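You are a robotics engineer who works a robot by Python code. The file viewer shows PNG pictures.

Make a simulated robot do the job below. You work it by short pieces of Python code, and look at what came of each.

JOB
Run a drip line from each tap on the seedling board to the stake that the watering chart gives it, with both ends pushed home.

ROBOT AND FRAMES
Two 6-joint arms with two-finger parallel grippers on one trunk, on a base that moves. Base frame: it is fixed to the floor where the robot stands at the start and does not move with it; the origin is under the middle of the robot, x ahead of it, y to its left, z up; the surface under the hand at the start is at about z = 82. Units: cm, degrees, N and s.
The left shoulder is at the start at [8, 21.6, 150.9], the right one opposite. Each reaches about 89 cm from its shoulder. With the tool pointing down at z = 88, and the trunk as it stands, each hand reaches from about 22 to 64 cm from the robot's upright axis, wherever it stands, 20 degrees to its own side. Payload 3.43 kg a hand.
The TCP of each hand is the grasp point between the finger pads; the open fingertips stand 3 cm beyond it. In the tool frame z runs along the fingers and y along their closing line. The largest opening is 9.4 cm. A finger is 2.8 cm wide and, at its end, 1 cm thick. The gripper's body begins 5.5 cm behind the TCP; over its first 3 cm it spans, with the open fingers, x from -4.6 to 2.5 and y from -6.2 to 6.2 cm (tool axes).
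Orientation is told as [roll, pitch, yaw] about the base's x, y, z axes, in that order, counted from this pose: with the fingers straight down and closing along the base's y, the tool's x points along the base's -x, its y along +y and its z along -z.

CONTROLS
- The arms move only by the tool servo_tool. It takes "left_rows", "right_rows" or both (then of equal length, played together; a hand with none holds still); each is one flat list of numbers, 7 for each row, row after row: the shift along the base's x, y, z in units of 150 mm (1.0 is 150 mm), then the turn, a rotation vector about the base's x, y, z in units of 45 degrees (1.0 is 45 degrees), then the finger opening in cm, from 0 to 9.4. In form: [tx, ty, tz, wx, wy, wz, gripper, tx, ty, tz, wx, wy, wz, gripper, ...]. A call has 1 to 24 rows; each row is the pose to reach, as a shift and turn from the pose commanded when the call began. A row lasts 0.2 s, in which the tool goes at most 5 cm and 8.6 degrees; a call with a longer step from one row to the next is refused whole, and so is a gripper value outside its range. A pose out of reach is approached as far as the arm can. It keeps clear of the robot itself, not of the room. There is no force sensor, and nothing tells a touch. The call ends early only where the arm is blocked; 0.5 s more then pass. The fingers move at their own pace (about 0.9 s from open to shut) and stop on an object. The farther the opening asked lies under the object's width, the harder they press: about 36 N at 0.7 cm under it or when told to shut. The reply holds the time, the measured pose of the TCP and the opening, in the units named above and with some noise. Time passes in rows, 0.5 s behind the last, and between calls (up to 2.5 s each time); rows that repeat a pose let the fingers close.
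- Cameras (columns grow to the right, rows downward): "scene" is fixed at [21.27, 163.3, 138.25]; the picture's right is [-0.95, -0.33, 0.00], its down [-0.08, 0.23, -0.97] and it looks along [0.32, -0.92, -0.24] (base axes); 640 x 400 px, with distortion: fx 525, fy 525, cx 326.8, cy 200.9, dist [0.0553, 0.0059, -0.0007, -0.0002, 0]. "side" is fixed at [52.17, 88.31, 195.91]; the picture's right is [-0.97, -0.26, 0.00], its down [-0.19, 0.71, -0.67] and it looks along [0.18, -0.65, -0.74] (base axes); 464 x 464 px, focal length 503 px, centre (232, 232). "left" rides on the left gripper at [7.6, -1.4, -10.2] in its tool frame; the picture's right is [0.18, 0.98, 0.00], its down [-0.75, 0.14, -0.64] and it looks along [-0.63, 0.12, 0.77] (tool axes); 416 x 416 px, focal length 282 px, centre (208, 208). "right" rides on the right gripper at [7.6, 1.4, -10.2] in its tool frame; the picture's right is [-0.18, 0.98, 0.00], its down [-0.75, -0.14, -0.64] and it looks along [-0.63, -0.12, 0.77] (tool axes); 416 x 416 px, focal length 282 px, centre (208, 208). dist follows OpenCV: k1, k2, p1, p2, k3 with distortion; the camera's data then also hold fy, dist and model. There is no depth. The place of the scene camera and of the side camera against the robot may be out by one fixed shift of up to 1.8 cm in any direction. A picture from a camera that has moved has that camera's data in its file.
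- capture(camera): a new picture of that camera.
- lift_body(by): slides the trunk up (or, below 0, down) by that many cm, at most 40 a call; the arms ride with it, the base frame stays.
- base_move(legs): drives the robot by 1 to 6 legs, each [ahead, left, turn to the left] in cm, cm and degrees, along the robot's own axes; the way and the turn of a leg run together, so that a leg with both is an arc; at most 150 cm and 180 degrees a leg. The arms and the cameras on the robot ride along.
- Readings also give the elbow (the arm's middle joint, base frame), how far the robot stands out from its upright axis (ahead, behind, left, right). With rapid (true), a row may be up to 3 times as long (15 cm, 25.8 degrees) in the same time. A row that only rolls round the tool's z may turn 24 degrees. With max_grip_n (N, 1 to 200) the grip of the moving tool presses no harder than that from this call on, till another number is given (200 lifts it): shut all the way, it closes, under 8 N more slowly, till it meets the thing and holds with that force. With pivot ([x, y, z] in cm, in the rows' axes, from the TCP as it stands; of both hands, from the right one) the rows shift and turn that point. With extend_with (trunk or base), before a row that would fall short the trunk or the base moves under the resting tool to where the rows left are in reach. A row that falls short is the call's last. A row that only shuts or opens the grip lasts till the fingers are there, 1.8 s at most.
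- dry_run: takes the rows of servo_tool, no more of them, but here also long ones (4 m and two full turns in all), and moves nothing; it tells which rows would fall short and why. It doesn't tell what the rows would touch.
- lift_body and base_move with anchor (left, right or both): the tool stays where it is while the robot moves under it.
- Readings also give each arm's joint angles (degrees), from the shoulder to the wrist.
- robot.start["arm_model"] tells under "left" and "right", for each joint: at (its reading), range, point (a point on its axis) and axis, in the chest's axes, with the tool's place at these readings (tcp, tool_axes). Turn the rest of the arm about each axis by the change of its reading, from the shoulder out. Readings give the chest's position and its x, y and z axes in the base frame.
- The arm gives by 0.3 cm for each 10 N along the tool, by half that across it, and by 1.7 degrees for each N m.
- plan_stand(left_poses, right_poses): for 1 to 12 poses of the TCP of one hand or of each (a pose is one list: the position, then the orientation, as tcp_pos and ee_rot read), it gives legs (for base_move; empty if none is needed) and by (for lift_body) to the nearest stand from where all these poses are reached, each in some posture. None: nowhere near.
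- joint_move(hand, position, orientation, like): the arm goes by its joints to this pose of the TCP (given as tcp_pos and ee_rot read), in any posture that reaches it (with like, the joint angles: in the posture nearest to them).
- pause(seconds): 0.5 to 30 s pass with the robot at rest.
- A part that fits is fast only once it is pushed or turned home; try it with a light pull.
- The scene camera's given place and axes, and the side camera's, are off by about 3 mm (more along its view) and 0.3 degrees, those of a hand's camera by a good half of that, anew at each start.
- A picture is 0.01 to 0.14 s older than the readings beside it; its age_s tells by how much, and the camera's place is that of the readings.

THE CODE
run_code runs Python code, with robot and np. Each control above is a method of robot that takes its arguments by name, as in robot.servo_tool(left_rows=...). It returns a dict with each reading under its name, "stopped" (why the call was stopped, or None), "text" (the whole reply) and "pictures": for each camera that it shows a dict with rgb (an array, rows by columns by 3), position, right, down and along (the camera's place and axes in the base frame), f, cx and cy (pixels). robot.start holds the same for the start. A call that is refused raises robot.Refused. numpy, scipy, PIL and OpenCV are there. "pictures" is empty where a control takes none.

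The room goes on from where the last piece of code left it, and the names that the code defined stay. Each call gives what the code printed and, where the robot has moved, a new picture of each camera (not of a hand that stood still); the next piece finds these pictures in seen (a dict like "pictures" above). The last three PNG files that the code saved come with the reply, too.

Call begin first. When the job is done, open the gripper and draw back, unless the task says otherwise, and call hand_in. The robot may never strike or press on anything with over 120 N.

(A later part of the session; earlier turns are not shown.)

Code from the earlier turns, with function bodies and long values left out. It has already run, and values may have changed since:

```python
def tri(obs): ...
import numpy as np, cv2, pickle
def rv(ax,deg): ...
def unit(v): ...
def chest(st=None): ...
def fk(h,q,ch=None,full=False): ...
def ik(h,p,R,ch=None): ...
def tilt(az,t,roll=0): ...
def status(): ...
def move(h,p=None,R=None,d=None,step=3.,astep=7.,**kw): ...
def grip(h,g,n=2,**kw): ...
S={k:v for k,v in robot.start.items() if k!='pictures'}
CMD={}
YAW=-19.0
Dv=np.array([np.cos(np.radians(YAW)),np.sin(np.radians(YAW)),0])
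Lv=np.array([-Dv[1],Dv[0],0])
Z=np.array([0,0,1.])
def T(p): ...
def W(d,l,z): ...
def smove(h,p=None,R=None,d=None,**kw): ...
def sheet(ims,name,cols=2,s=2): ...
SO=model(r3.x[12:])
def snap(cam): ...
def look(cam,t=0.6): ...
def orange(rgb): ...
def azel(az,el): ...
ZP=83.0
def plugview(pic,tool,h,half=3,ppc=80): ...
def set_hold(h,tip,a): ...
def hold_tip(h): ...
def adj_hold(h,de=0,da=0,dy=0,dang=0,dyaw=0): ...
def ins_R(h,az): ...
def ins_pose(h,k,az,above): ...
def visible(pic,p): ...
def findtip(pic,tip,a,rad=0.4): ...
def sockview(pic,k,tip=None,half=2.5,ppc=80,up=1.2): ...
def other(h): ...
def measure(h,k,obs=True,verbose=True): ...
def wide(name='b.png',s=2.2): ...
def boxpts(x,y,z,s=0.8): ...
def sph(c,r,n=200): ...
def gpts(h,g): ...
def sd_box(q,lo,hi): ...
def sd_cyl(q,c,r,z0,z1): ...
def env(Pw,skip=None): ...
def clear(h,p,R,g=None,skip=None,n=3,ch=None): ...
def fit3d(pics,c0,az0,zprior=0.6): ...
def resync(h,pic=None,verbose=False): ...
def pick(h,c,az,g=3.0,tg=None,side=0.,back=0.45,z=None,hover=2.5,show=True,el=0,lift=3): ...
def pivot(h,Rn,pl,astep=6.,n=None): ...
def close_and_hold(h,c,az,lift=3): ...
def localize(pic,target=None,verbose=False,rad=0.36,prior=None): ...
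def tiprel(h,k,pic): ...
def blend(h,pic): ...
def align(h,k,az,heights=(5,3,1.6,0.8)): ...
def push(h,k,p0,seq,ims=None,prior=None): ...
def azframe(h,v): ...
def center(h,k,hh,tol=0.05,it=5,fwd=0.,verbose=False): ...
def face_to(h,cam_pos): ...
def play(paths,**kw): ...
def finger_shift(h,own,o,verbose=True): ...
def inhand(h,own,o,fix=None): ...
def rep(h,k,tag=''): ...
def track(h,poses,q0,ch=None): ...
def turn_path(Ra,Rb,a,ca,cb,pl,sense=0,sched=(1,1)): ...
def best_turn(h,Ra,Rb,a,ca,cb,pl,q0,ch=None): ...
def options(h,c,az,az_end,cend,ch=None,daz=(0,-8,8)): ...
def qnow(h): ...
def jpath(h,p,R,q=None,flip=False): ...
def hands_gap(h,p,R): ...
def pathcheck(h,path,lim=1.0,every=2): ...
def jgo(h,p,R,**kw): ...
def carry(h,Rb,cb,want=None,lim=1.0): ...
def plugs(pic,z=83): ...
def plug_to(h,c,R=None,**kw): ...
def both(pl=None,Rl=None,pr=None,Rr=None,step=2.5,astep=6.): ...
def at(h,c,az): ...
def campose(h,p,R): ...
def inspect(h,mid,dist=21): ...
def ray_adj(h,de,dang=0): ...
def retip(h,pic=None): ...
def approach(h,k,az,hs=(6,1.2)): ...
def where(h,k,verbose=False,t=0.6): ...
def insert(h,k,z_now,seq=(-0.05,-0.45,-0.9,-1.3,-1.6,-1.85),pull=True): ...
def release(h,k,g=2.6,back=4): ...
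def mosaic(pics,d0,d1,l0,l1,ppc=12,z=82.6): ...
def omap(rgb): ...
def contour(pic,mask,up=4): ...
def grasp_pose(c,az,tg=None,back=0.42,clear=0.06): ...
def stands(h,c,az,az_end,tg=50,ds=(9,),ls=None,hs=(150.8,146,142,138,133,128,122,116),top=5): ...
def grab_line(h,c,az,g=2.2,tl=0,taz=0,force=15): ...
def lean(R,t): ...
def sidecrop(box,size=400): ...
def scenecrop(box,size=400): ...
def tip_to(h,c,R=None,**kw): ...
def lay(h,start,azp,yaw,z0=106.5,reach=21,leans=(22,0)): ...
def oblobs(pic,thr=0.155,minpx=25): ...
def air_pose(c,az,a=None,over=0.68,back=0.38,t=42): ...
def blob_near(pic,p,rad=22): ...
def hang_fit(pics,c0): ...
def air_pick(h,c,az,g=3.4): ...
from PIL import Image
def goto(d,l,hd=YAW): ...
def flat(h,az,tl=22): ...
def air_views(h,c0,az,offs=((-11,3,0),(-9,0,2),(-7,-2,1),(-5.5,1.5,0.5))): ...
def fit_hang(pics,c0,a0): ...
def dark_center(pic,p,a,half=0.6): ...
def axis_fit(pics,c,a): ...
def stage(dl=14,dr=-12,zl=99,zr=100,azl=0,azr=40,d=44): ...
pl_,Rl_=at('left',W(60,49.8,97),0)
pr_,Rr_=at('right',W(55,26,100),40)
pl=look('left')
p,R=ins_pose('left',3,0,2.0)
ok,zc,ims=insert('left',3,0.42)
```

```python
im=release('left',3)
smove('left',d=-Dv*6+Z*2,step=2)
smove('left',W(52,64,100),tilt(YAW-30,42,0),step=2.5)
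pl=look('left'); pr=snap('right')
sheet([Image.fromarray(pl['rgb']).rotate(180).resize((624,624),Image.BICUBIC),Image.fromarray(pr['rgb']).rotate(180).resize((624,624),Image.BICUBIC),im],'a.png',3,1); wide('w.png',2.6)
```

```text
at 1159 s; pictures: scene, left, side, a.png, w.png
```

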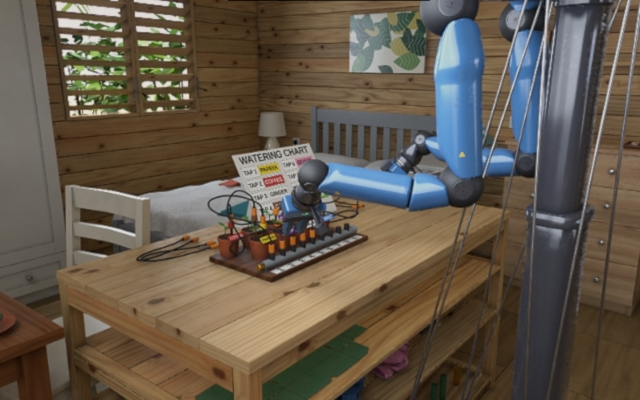

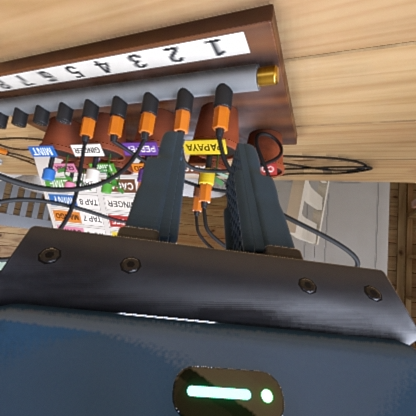

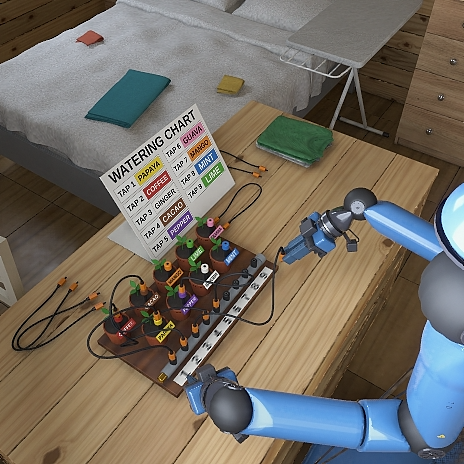

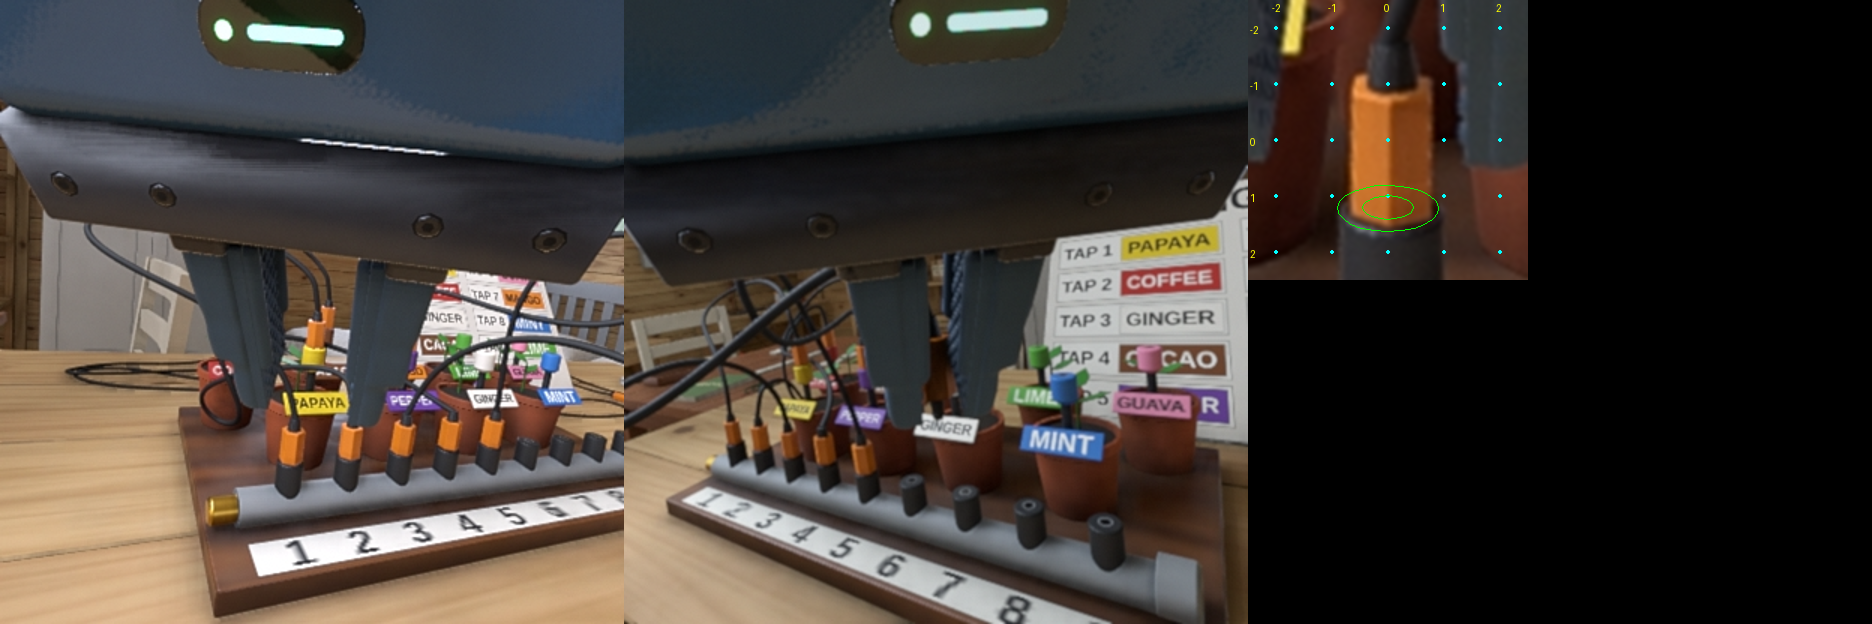

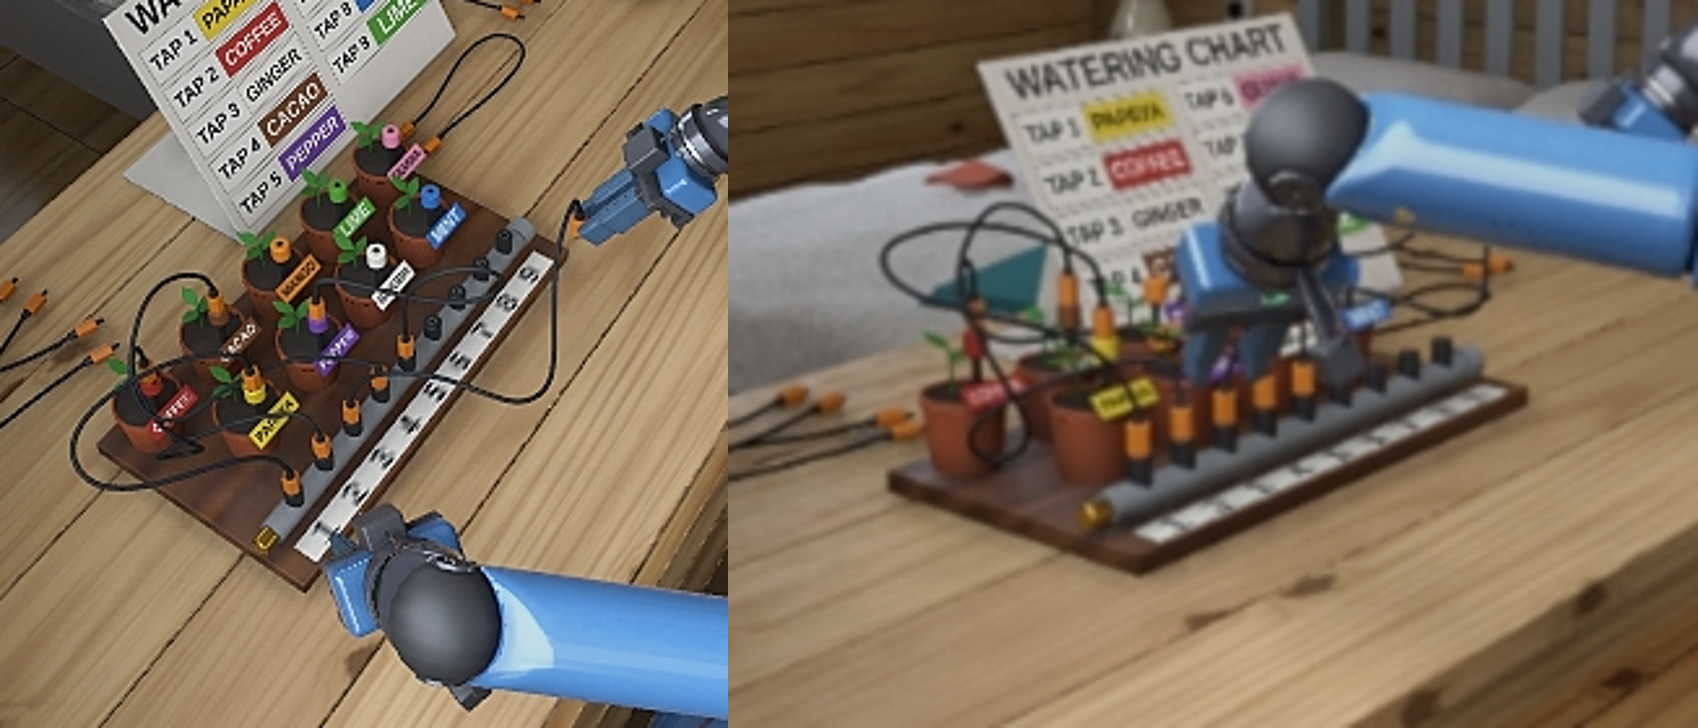

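```python
for az in (45,55,65,75):
    p,R=ins_pose('right','ginger',az,-2); print(az,[(np.round(q).tolist(),round(m)) for q,m in ik('right',p,R) if q[5]<0],clear('right',*ins_pose('right','ginger',az,-1.2),skip='ginger',g=1.4))
both(None,None,*at('right',W(62,20,103),55))
both(None,None,*at('right',W(72,26,102),62))
pr=look('right'); wide('w.png',2.6)
```

```text
45 [([-13.0, 16.0, 0.0, 70.0, 28.0, -51.0, -43.0], 55)] [(1.6, 'finger', 'pot ginger'), (4.5, 'finger', 'mint'), (4.5, 'finger', 'pot lime')]
55 [([-10.0, 19.0, 0.0, 66.0, 36.0, -57.0, -57.0], 51)] [(1.6, 'finger', 'pot ginger'), (4.2, 'finger', 'mint'), (4.3, 'finger', 'pot lime')]
65 [([-8.0, 24.0, 0.0, 58.0, 41.0, -62.0, -70.0], 43)] [(1.6, 'finger', 'pot ginger'), (4.0, 'finger', 'pot lime'), (4.2, 'finger', 'mint')]
75 [([-6.0, 30.0, 0.0, 49.0, 44.0, -67.0, -82.0], 34)] [(1.6, 'finger', 'pot ginger'), (3.7, 'finger', 'pot lime'), (4.5, 'finger', 'mint')]
at 1164 s; pictures: scene, right, side, w.png
```

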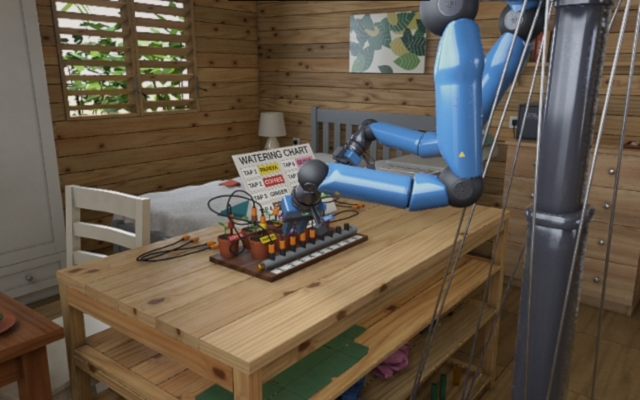

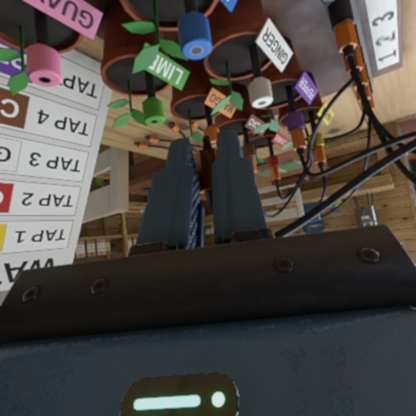

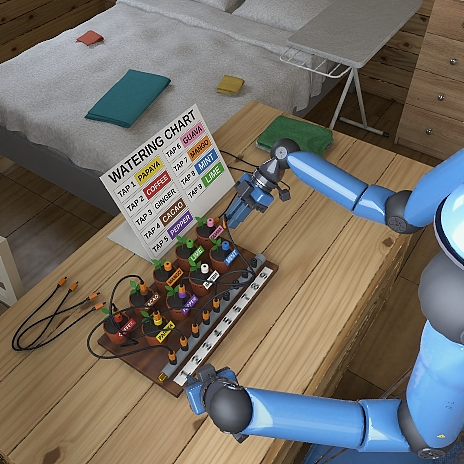

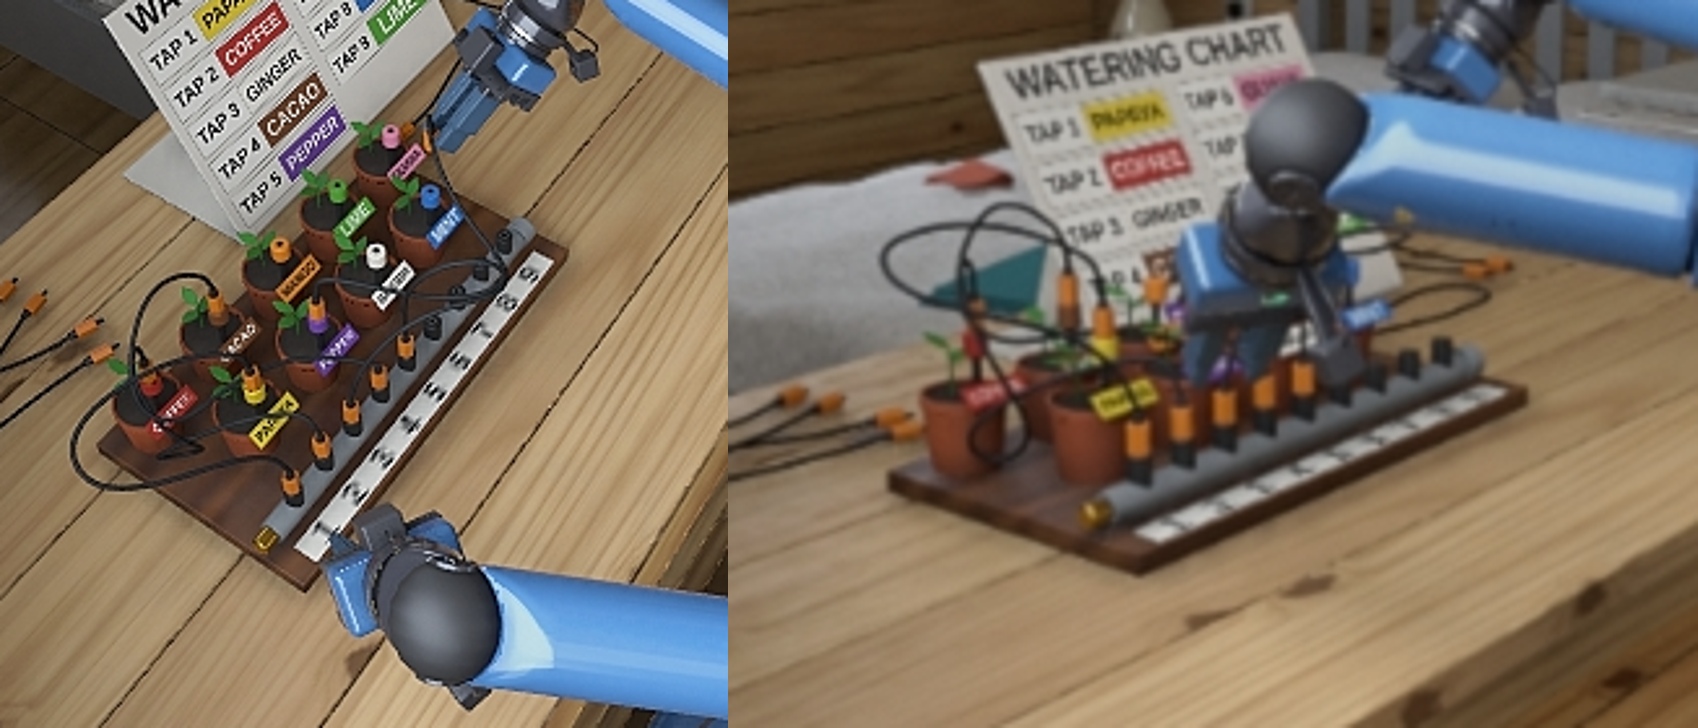

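```python
smove('left',W(50,66,108),tilt(YAW-30,35,0),step=2.5)
ims=approach('right','ginger',62,hs=(4.5,1.2)); sheet(ims,'a.png',3,1); wide('w.png',2.6)
```

```text
reach [ -8.  23.   0.  61.  39. -61. -66.] 46 clear [(1.8, 'finger', 'pot ginger'), (4.2, 'finger', 'pot lime'), (4.3, 'finger', 'mint')] hands 31.1
 fwd,left,up [-0.12 -0.05  1.27] ['ginger', 'mint', 'mango', 'lime']
 fwd,left,up [0.04 0.02 0.41] ['ginger', 'lime']
at 1170 s; pictures: scene, right, left, side, a.png, w.png
```

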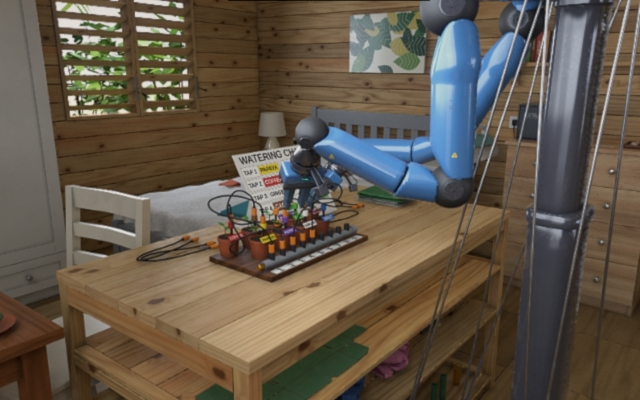

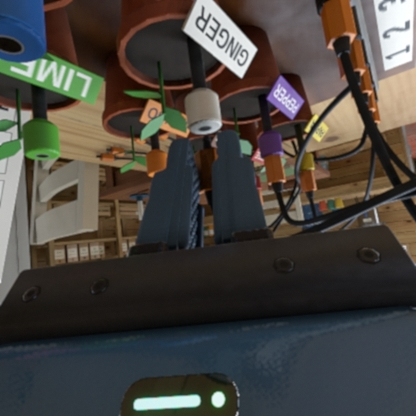

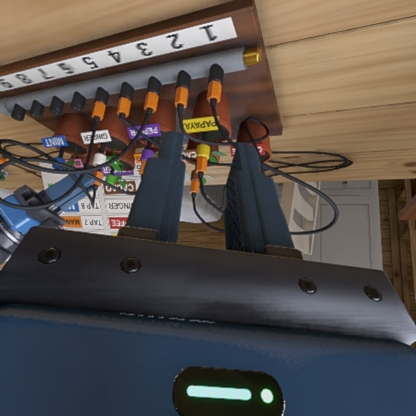

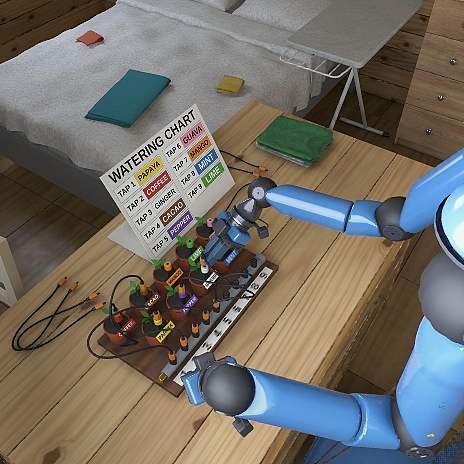

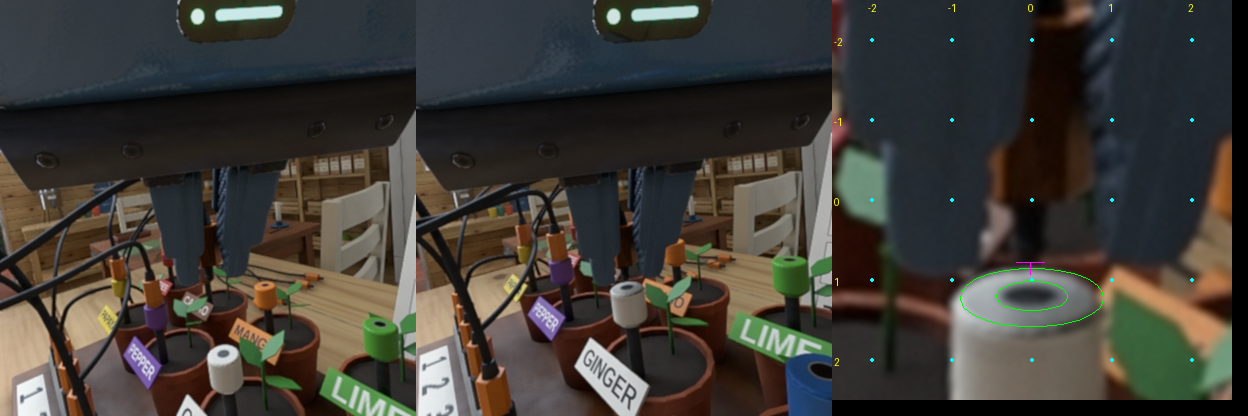

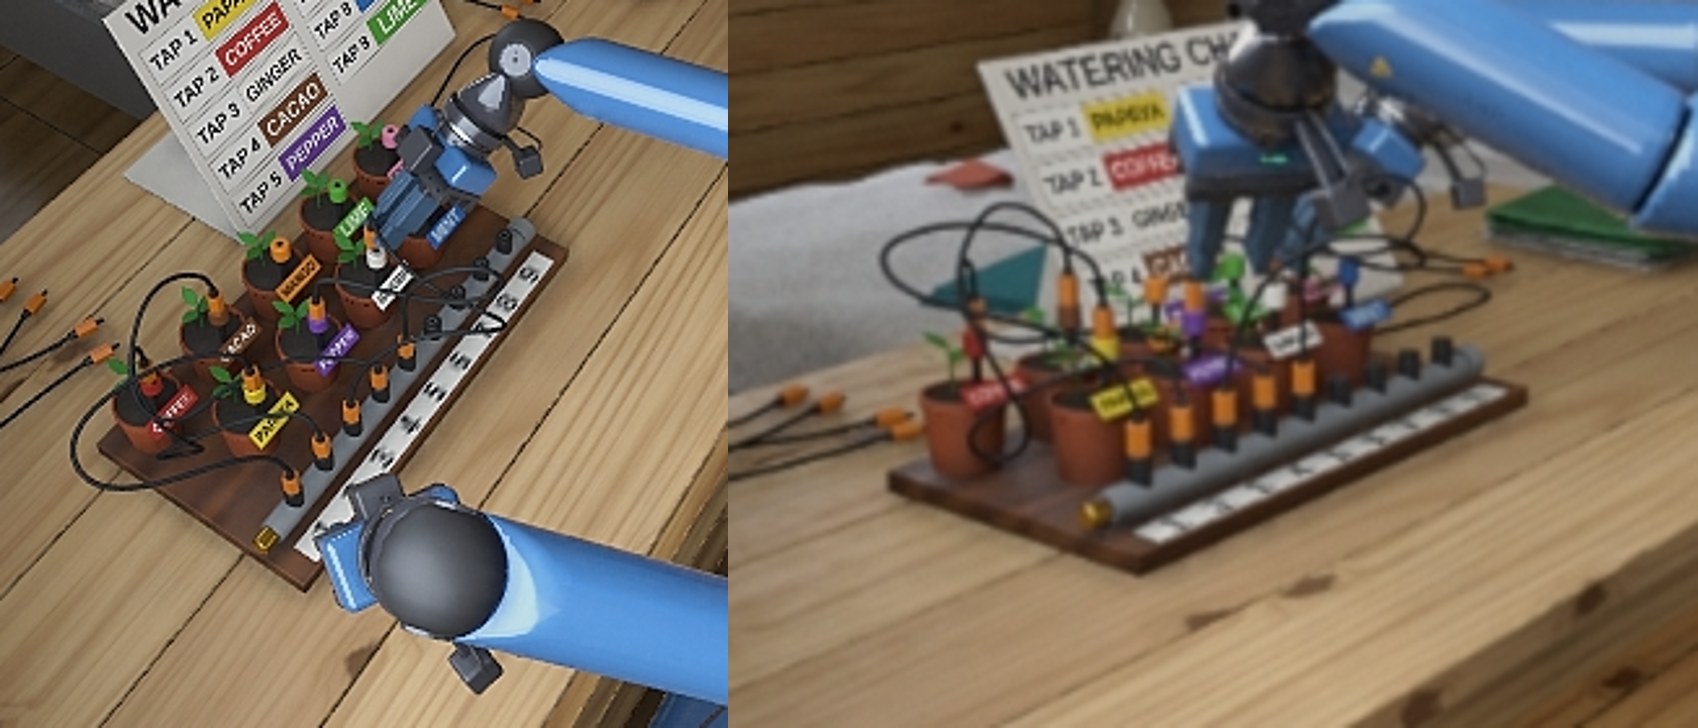

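```python
ok,zc,ims=insert('right','ginger',0.4); print(ok,zc); sheet(ims,'a.png',6,1)
```

```text
-0.05 [0.13 0.08 0.01] ['lime'] ang 0.37 gap 1.24
-0.45 [0.04 0.13 0.  ] ['lime'] ang 0.84 gap 1.24
NOT ENTERING
False 0.4
at 1174 s; pictures: scene, side, a.png
```

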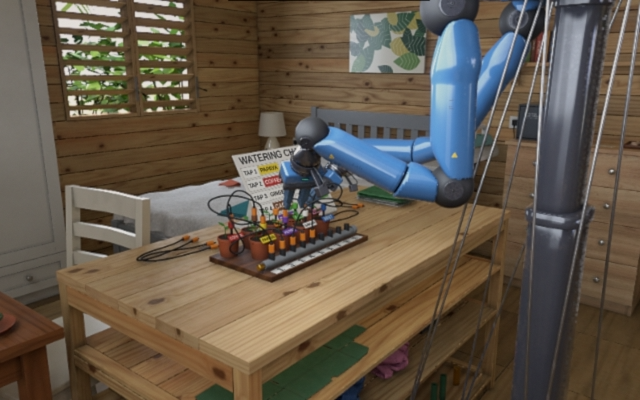

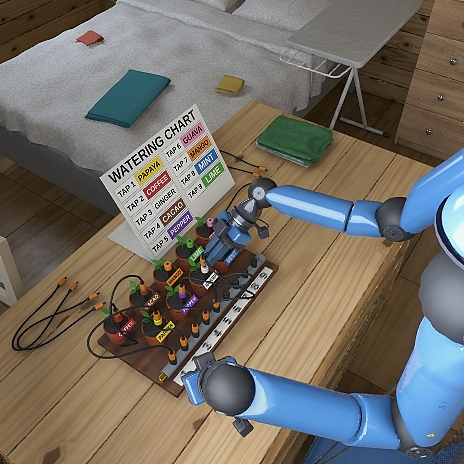

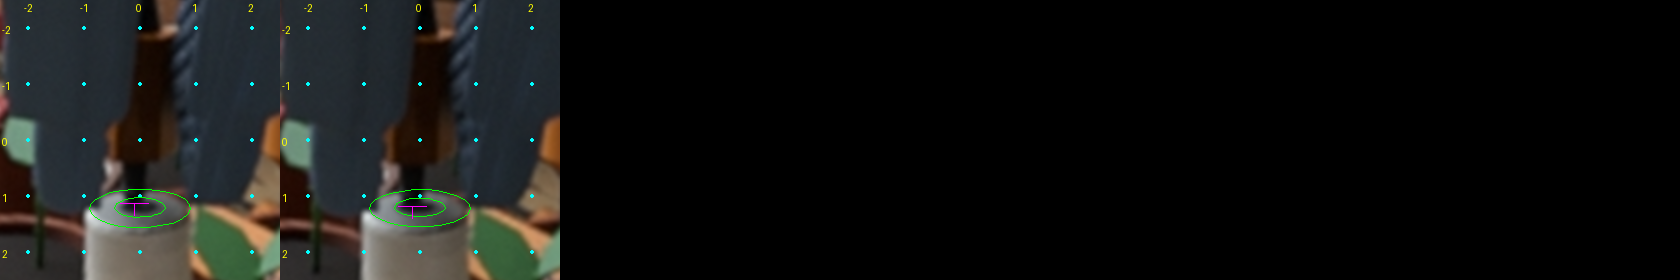

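```python
t,s,x,pic=retip('right')
rel,pic=center('right','ginger',0.18,tol=0.04,fwd=-0.06)
sheet([sockview(pic,'ginger',SO['ginger']+rel,half=1.6,ppc=200,up=0.6),Image.fromarray(pic['rgb']).crop((175,100,240,165)).rotate(180).resize((640,640),Image.BICUBIC)],'a.png',2,1)
```

```text
right own tip [ 0.   -0.25] 0.59
 fwd,left,up [0.12 0.14 0.46] ['ginger', 'lime']
 fwd,left,up [-0.18 -0.01  0.17] ['ginger', 'mint', 'lime']
 fwd,left,up [-0.   -0.    0.18] ['ginger', 'lime']
 fwd,left,up [ 0.05 -0.22  0.03] ['ginger', 'mint', 'lime']
 fwd,left,up [-0.14  0.07  0.24] ['ginger', 'mint', 'lime']
at 1180 s; pictures: scene, side, a.png
```

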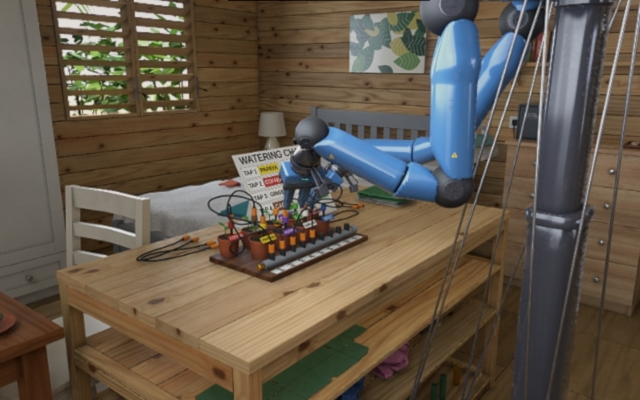

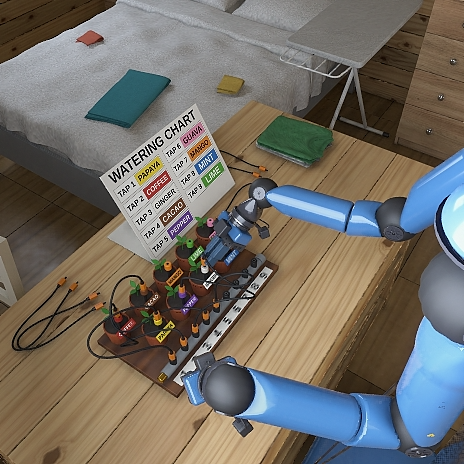

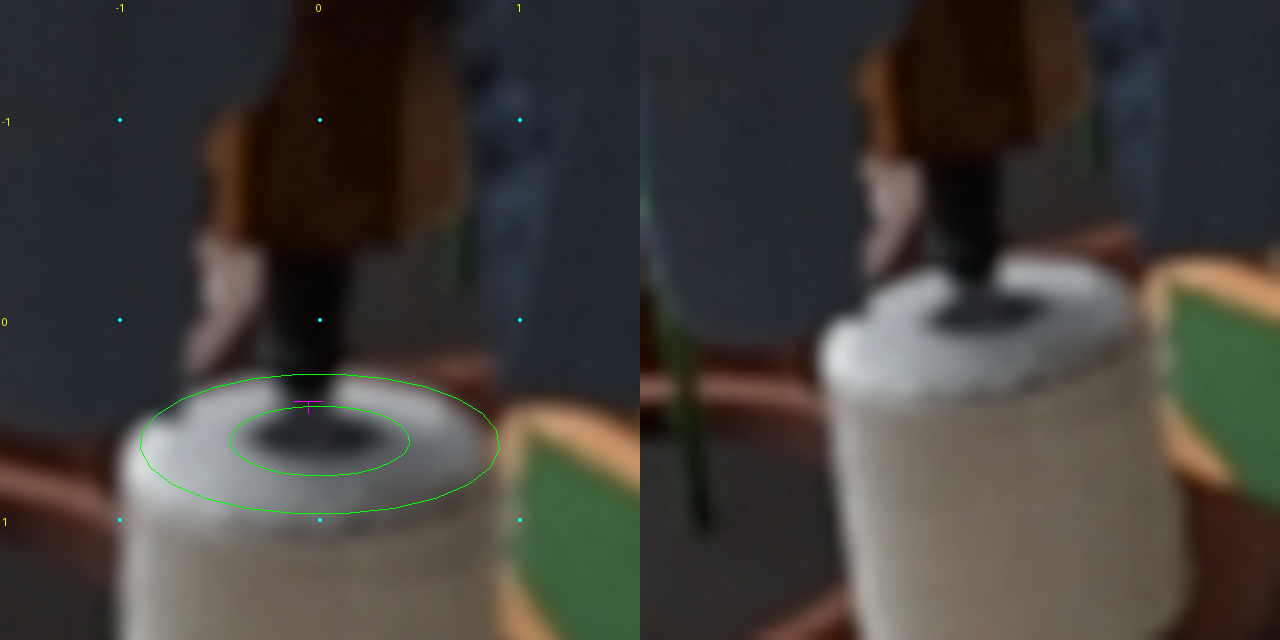

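```python
f=unit(CMD['right'][1][:,2]*[1,1,0]); l=np.cross(Z,f)
move('right',d=f*0.04-l*0.04,step=.3)
ok,zc,ims=insert('right','ginger',0.22); print(ok,zc); sheet(ims,'a.png',6,1)
```

```text
-0.05 [ 0.01 -0.04 -0.05] ['mint', 'lime'] ang 0.51 gap 1.24
-0.45 [-0.11 -0.02 -0.24] ['mint', 'lime'] ang 0.49 gap 1.24
-0.9 [-0.12 -0.02 -0.41] ['mint', 'lime'] ang 0.79 gap 1.24
-1.3 [-0.08 -0.06 -0.89] ['mint'] ang 0.75 gap 1.24
-1.6 [-0.11 -0.02 -0.93] ['mint'] ang 1.12 gap 1.24
-1.85 [-0.12 -0.02 -0.92] ['mint'] ang 1.24 gap 1.24
pull [-0.13 -0.01 -0.89]
True -1.0
at 1190 s; pictures: scene, right, side, a.png
```

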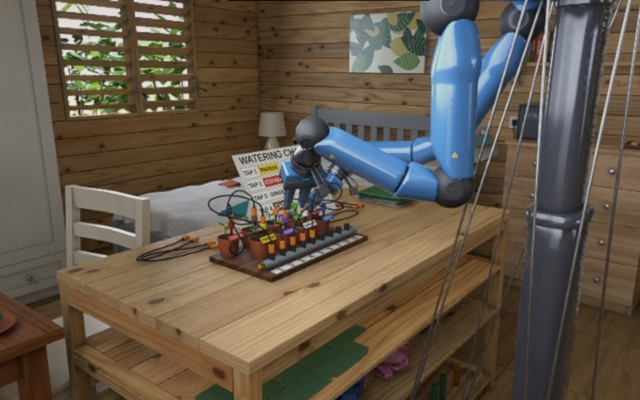

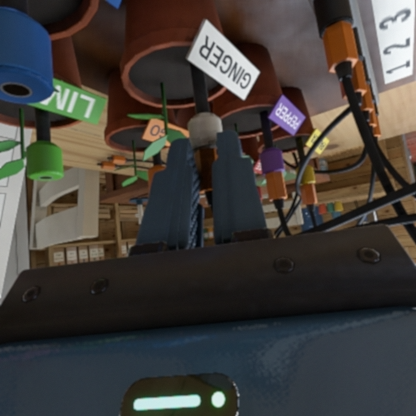

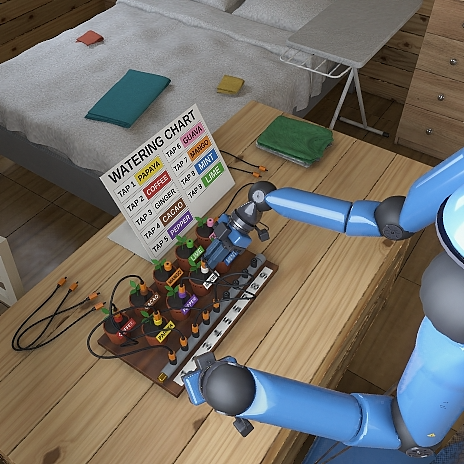

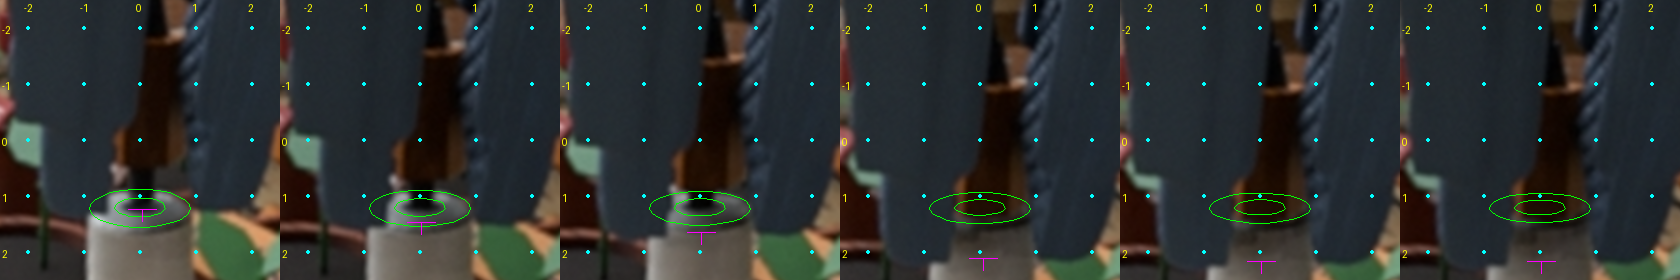

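```python
im=release('right','ginger')
smove('right',d=-azel(YAW+62,0)*8+Z*3,step=2)
smove('right',W(60,10,108),tilt(YAW+60,45,0),step=2.5); pr=look('right')
smove('left',W(44,56,110),tilt(YAW-35,45,0),step=2.5); grip('left',9.4,n=1); pl=look('left')
sheet([Image.fromarray(pl['rgb']).rotate(180).resize((624,624),Image.BICUBIC),Image.fromarray(pr['rgb']).rotate(180).resize((624,624),Image.BICUBIC),im],'a.png',3,1); wide('w.png',2.6)
```

```text
MSG ["left hand out of reach, approached as far as the arm can: row 3 (row 3: the arm would meet the robot's body; short by 1.5 cm and 1.0 degrees)"]
STOPPED None ['left']
Traceback (most recent call last):
  File "code123", line 4, in <module>
    smove('left',W(44,56,110),tilt(YAW-35,45,0),step=2.5); grip('left',9.4,n=1); pl=look('left')
    ~~~~~^^^^^^^^^^^^^^^^^^^^^^^^^^^^^^^^^^^^^^^^^^^^^^^^
  File "code6", line 15, in smove
    return move(h,p,R,**kw)
  File "code43", line 15, in play
    raise Stop()
Stop
at 1198 s; pictures: scene, right, left, side
```

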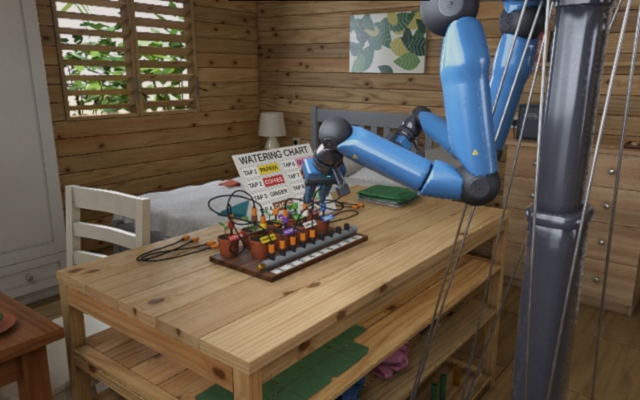

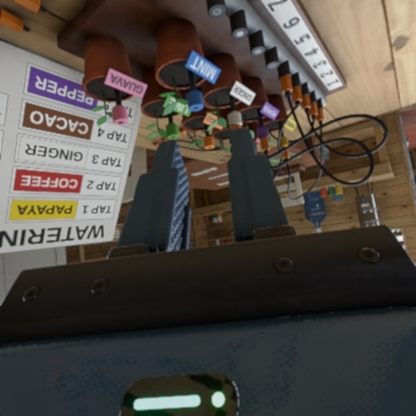

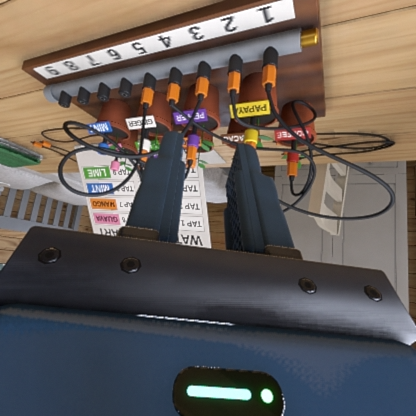

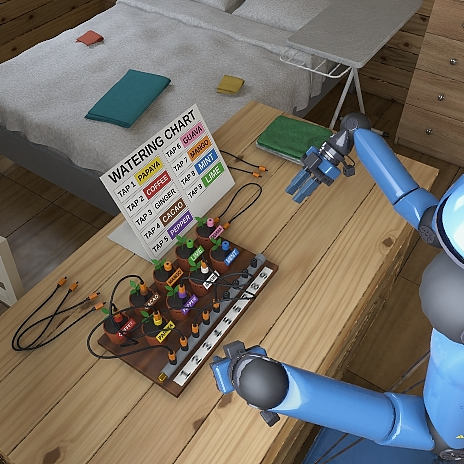

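```python
resync('left'); resync('right'); status()
pl=snap('left'); pr=snap('right'); sd=snap('side'); sc=snap('scene')
def zoom(pic,box,s,rot=False):
    im=Image.fromarray(pic['rgb']).crop(box); im=im.resize((int(im.width*s),int(im.height*s)),Image.BICUBIC); return im.rotate(180) if rot else im
zoom(pr,(216,60,416,240),4).save('a.png'); zoom(sd,(150,230,290,360),6).save('b.png'); zoom(sc,(250,160,380,260),6).save('c.png')
```

```text
left [ 64.62  42.49 108.94] [  0.2 -39.5 -51.4] gap 2.65 q [ 29.  -18.6   0.  133.1  33.9 -92.3 -53. ] err [ 0.03 -0.05  0.1 ] 0.06
right [ 59.89 -10.02 108.  ] [  0.4 -44.9  41.1] gap 2.56 q [  24.8    8.6    0.   101.4   45.8 -100.9  -72.3] err [-0.05  0.   -0.08] 0.09
chest [19.75, 31.16, 150.45] base [19.43, 31.27, -18.9] t 1198.9
at 1199 s; pictures: scene, side, a.png, b.png, c.png
```

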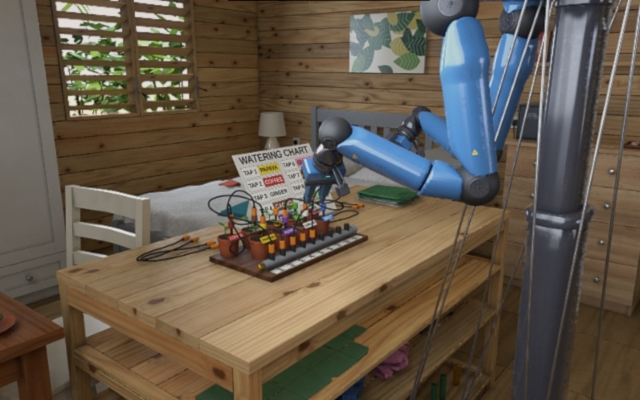

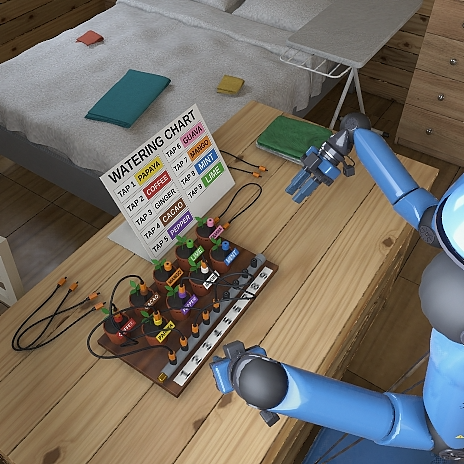

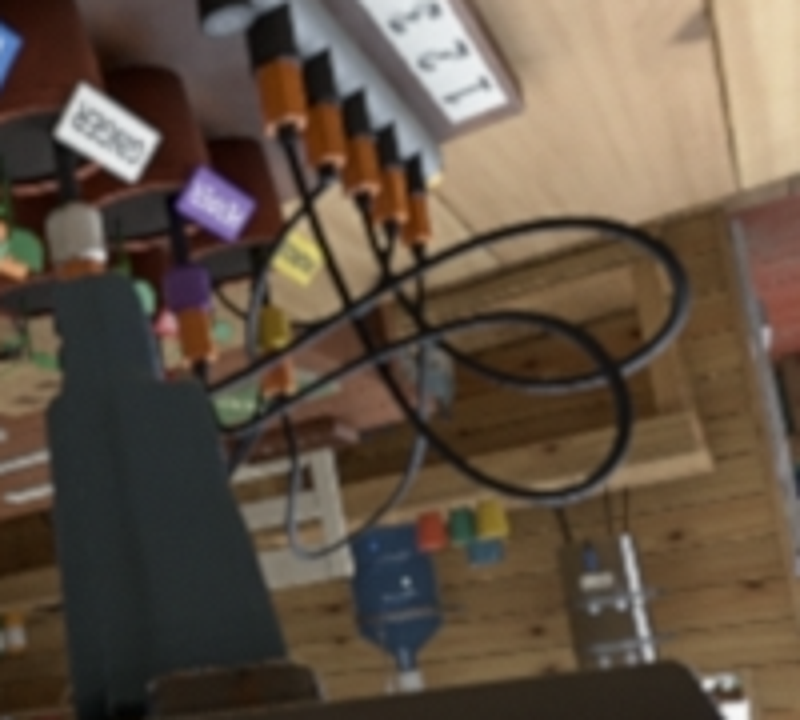

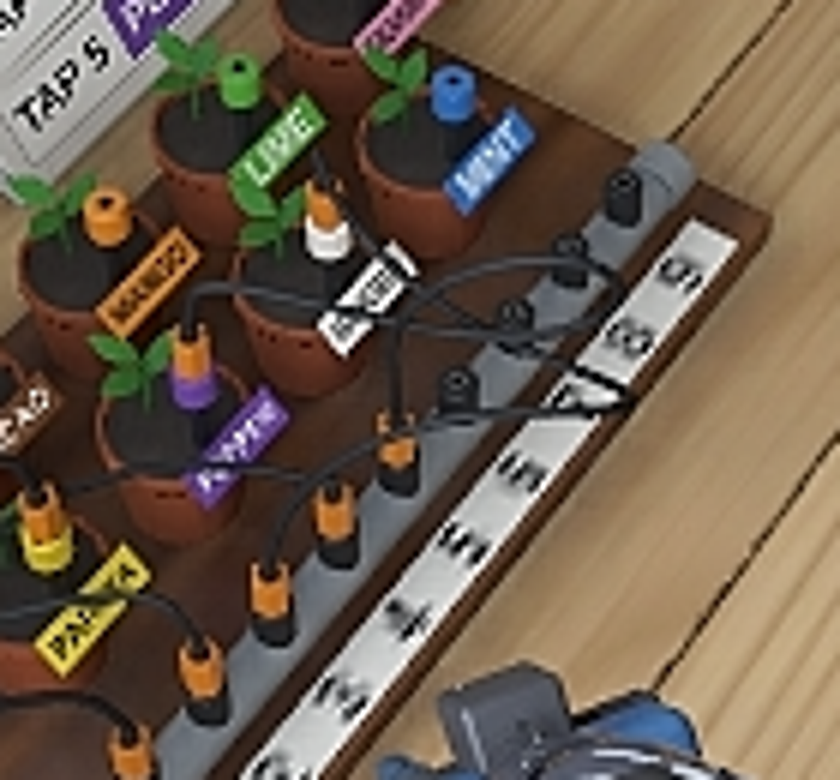

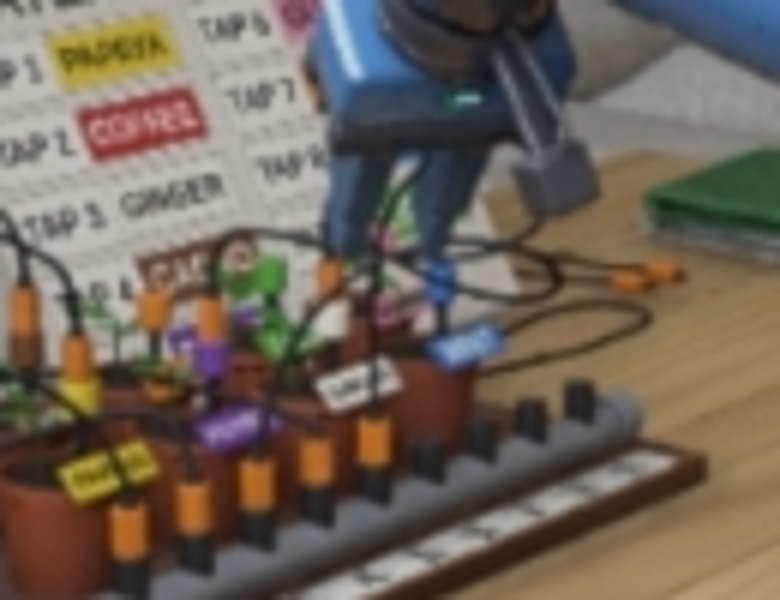

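```python
print(T(tri([(pr,387.3,133.8),(sd,255.3,297.2)])[0]),T(tri([(pr,372.3,162.5),(sd,253.7,277.5)])[0]))
print({k:v for k,v in S.items() if 'stand' in k or 'travel' in k})
c8=W(81.6,12.1,ZP)
for az in (90,75,60):
    for tg in (50,40):
        print('L8',az,tg,stands('right',c8,YAW+az,0,tg=tg,ds=(9,),top=2))
c9=W(86,-13.5,ZP)
for h in ('left','right'):
    for tg in (50,40): print('L9',h,tg,stands(h,c9,YAW,0,tg=tg,ds=(9,),top=2))
```

```text
[ 53.89  41.94 100.36] [ 55.88  39.64 103.85]
{'trunk travel left (down, up)': [-83.6, 0.4], 'stands out': [55.1, 35.6, 38.5, 44.6]}
L8 90 50 [(18, 9, 12, 116, [-4.0, 58.0, 0.0, 35.0, 50.0, -90.0, 95.0]), (15, 9, 7, 116, [-8.0, 61.0, 0.0, 30.0, 50.0, -85.0, 96.0])]
L8 90 40 [(17, 9, 7, 116, [-11.0, 62.0, 0.0, 32.0, 39.0, -87.0, 101.0]), (15, 9, 12, 116, [-6.0, 59.0, 0.0, 38.0, 40.0, -92.0, 100.0])]
L8 75 50 [(32, 9, 7, 122, [-9.0, 47.0, 0.0, 47.0, 46.0, -75.0, 109.0]), (31, 9, 2, 116, [-14.0, 50.0, 0.0, 53.0, 44.0, -77.0, 118.0])]
L8 75 40 [(28, 9, 7, 122, [-12.0, 50.0, 0.0, 46.0, 36.0, -78.0, 115.0]), (26, 9, 2, 116, [-16.0, 54.0, 0.0, 48.0, 34.0, -81.0, 122.0])]
L8 60 50 [(41, 9, 12, 128, [-7.0, 36.0, 0.0, 56.0, 43.0, -65.0, 117.0]), (38, 9, 7, 128, [-12.0, 38.0, 0.0, 53.0, 41.0, -60.0, 120.0])]
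L8 60 40 [(35, 9, 12, 128, [-9.0, 40.0, 0.0, 54.0, 32.0, -70.0, 124.0]), (34, 9, 7, 128, [-14.0, 43.0, 0.0, 49.0, 31.0, -65.0, 127.0])]
L9 left 50 [(28, 9, 1, 116, [-35.0, 53.0, 0.0, 46.0, -31.0, -59.0, -138.0]), (26, 9, -4, 122, [-31.0, 45.0, 0.0, 50.0, -30.0, -54.0, -140.0])]
L9 left 40 [(23, 9, -4, 122, [-30.0, 53.0, 0.0, 40.0, -22.0, -59.0, -144.0]), (20, 9, -9, 128, [-26.0, 47.0, 0.0, 41.0, -21.0, -53.0, -147.0])]
L9 right 50 [(28, 9, -29, 116, [-35.0, 53.0, 0.0, 46.0, -31.0, -59.0, -138.0]), (26, 9, -24, 122, [-31.0, 46.0, 0.0, 50.0, -30.0, -54.0, -140.0])]
L9 right 40 [(23, 9, -24, 122, [-30.0, 53.0, 0.0, 40.0, -22.0, -59.0, -144.0]), (20, 9, -24, 116, [-30.0, 53.0, 0.0, 50.0, -20.0, -69.0, -149.0])]
at 1199 s; pictures: none, as the robot has not moved
```

```python
def armclear(h,p,R,ch=None):
    s=[x for x in ik(h,p,R,ch) if x[0][5]<0]
    if not s: return None
    q,m=s[0]; J=fk(h,q,ch,True)[2]
    P_=np.concatenate([sph(J[1]+(J[3]-J[1])*t,7.5,60) for t in np.linspace(0,1,8)]+[sph(J[3]+(J[5]-J[3])*t,6.5-1.5*t,60) for t in np.linspace(0,1,8)])
    e=env(P_); k=min(e,key=lambda k:e[k].min())
    return np.round(q).tolist(),round(m),'elbow',T(J[3]).round().tolist(),'wrist',T(J[5]).round().tolist(),k,round(float(e[k].min()),1)
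for hz,l in ((116,12),(118,10),(120,12)):
    ch=(W(9,l,hz),rv(Z,YAW))
    for az in (90,82,75):
        p,R=grasp_pose(c8,YAW+az); print(hz,l,az,armclear('right',p,R,ch),clear('right',p,R,3.0,ch=ch,n=2))
ch=(W(9,10,118),rv(Z,YAW))
for d,l,z,t in ((62,45,120,70),(68,45,122,70),(70,40,125,80),(60,60,118,70),(50,75,110,60)):
    print(d,l,z,t,armclear('left',W(d,l,z),tilt(YAW+10,t,0),ch))
options('right',c8,YAW+82,0,W(66,-5,95),ch=ch,daz=(0,))
```

```text
116 12 90 ([-4.0, 59.0, 0.0, 35.0, 50.0, -89.0, 95.0], 20, 'elbow', [50.0, -7.0, 100.0], 'wrist', [82.0, -5.0, 99.0], 'chart', 10.1) [(3.1, 'body', 'table'), (4.1, 'finger', 'board')]
116 12 82 ([-4.0, 51.0, 0.0, 50.0, 49.0, -88.0, 106.0], 27, 'elbow', [47.0, -7.0, 96.0], 'wrist', [79.0, -5.0, 99.0], 'table', 6.4) [(3.1, 'body', 'table'), (3.7, 'finger', 'board')]
116 12 75 ([-5.0, 46.0, 0.0, 59.0, 46.0, -86.0, 114.0], 29, 'elbow', [46.0, -7.0, 94.0], 'wrist', [77.0, -5.0, 99.0], 'table', 3.9) [(3.1, 'body', 'table'), (3.5, 'finger', 'board')]
118 10 90 ([-5.0, 60.0, 0.0, 28.0, 50.0, -85.0, 92.0], 13, 'elbow', [50.0, -8.0, 103.0], 'wrist', [82.0, -5.0, 99.0], 'chart', 10.1) [(3.1, 'body', 'table'), (4.1, 'finger', 'board')]
118 10 82 ([-6.0, 51.0, 0.0, 46.0, 48.0, -84.0, 105.0], 31, 'elbow', [47.0, -8.0, 98.0], 'wrist', [79.0, -5.0, 99.0], 'table', 8.5) [(3.1, 'body', 'table'), (3.7, 'finger', 'board')]
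118 10 75 ([-6.0, 46.0, 0.0, 56.0, 46.0, -82.0, 113.0], 33, 'elbow', [45.0, -8.0, 96.0], 'wrist', [77.0, -5.0, 99.0], 'table', 5.8) [(3.1, 'body', 'table'), (3.5, 'finger', 'board')]
120 12 90 ([-4.0, 62.0, 0.0, 20.0, 50.0, -82.0, 87.0], 5, 'elbow', [51.0, -7.0, 106.0], 'wrist', [82.0, -5.0, 99.0], 'chart', 10.1) [(3.1, 'body', 'table'), (4.1, 'finger', 'board')]
120 12 82 ([-4.0, 51.0, 0.0, 43.0, 49.0, -84.0, 101.0], 28, 'elbow', [47.0, -7.0, 100.0], 'wrist', [79.0, -5.0, 99.0], 'table', 10.3) [(3.1, 'body', 'table'), (3.7, 'finger', 'board')]
120 12 75 ([-5.0, 45.0, 0.0, 54.0, 47.0, -81.0, 110.0], 34, 'elbow', [45.0, -7.0, 97.0], 'wrist', [77.0, -5.0, 99.0], 'table', 7.5) [(3.1, 'body', 'table'), (3.5, 'finger', 'board')]
62 45 120 70 ([21.0, 45.0, 0.0, 142.0, 12.0, -117.0, 2.0], -2, 'elbow', [43.0, 42.0, 95.0], 'wrist', [43.0, 42.0, 127.0], 'table', 5.4)
68 45 122 70 ([17.0, 49.0, 0.0, 131.0, 7.0, -110.0, 0.0], 5, 'elbow', [46.0, 41.0, 97.0], 'wrist', [49.0, 42.0, 129.0], 'table', 7.6)
70 40 125 80 ([8.0, 49.0, 0.0, 131.0, -2.0, -100.0, 0.0], 15, 'elbow', [46.0, 36.0, 97.0], 'wrist', [50.0, 36.0, 129.0], 'table', 7.1)
60 60 118 70 ([46.0, 43.0, 0.0, 130.0, 35.0, -104.0, -4.0], 11, 'elbow', [36.0, 51.0, 94.0], 'wrist', [41.0, 57.0, 125.0], 'table', 4.3)
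50 75 110 60 ([69.0, 41.0, 0.0, 114.0, 50.0, -105.0, -22.0], 10, 'elbow', [26.0, 56.0, 93.0], 'wrist', [33.0, 72.0, 120.0], 'table', 6.8)
right daz 0 [  -6.   51.    0.   46. -132.   84.  -75.] m 31 19.3 []
right daz 0 [ -6.  51.   0.  46.  48. -84. 105.] m 31 19.3 [(-10.6, 98, (1, 2)), (-17.3, 98, (2, 1))]
at 1199 s; pictures: none, as the robot has not moved
```

```python
smove('left',W(52,66,110),tilt(YAW,40,0),step=2.5)
print(armclear('left',W(20,98,116),tilt(YAW+80,45,0)))
jgo('left',W(20,98,116),tilt(YAW+80,45,0))
goto(9,11)
ch=(W(9,11,118),rv(Z,YAW)); p,R=grasp_pose(c8,YAW+86); ph=p+Z*11-Dv*6-Lv*3
print(armclear('right',ph,R,ch))
dz=chest()[0][2]-118; print(dz)
jgo('right',ph+Z*dz,R); status()
```

```text
([88.0, -8.0, 0.0, 135.0, 6.0, -83.0, -6.0], 12, 'elbow', [17.0, 56.0, 114.0], 'wrist', [17.0, 84.0, 130.0], 'table', 29.9)
left path: clear (21.4, 'finger', 1) hands 32.4 tip z min 107.2
base [12.05, 7.01, -19.1] [ 9.11 10.55  0.  ]
([-2.0, 46.0, 0.0, 76.0, 52.0, -106.0, 119.0], 9, 'elbow', [46.0, -9.0, 96.0], 'wrist', [74.0, -8.0, 110.0], 'table', 5.9)
32.33000000000001
right path: clear (21.9, 'finger', 'cloth') hands 34.2 tip z min 105.7
left [ 43.01  62.05 116.23] [ -0.2 -45.   61.1] gap 2.65 q [ 88.8  -7.4   0.  135.6   6.4 -83.6  -6.8] err [-0.03 -0.2   0.07] 0.11
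right [ 73.82 -17.63 128.6 ] [   0.   50. -113.] gap 2.56 q [  -2.6   45.8    0.    76.7   52.4 -105.8  119.4] err [ 0.09  0.05 -0.09] 0.0
chest [12.21, 7.07, 150.33] base [12.03, 6.98, -19.2] t 1213.2
at 1213 s; pictures: scene, right, left, side
```

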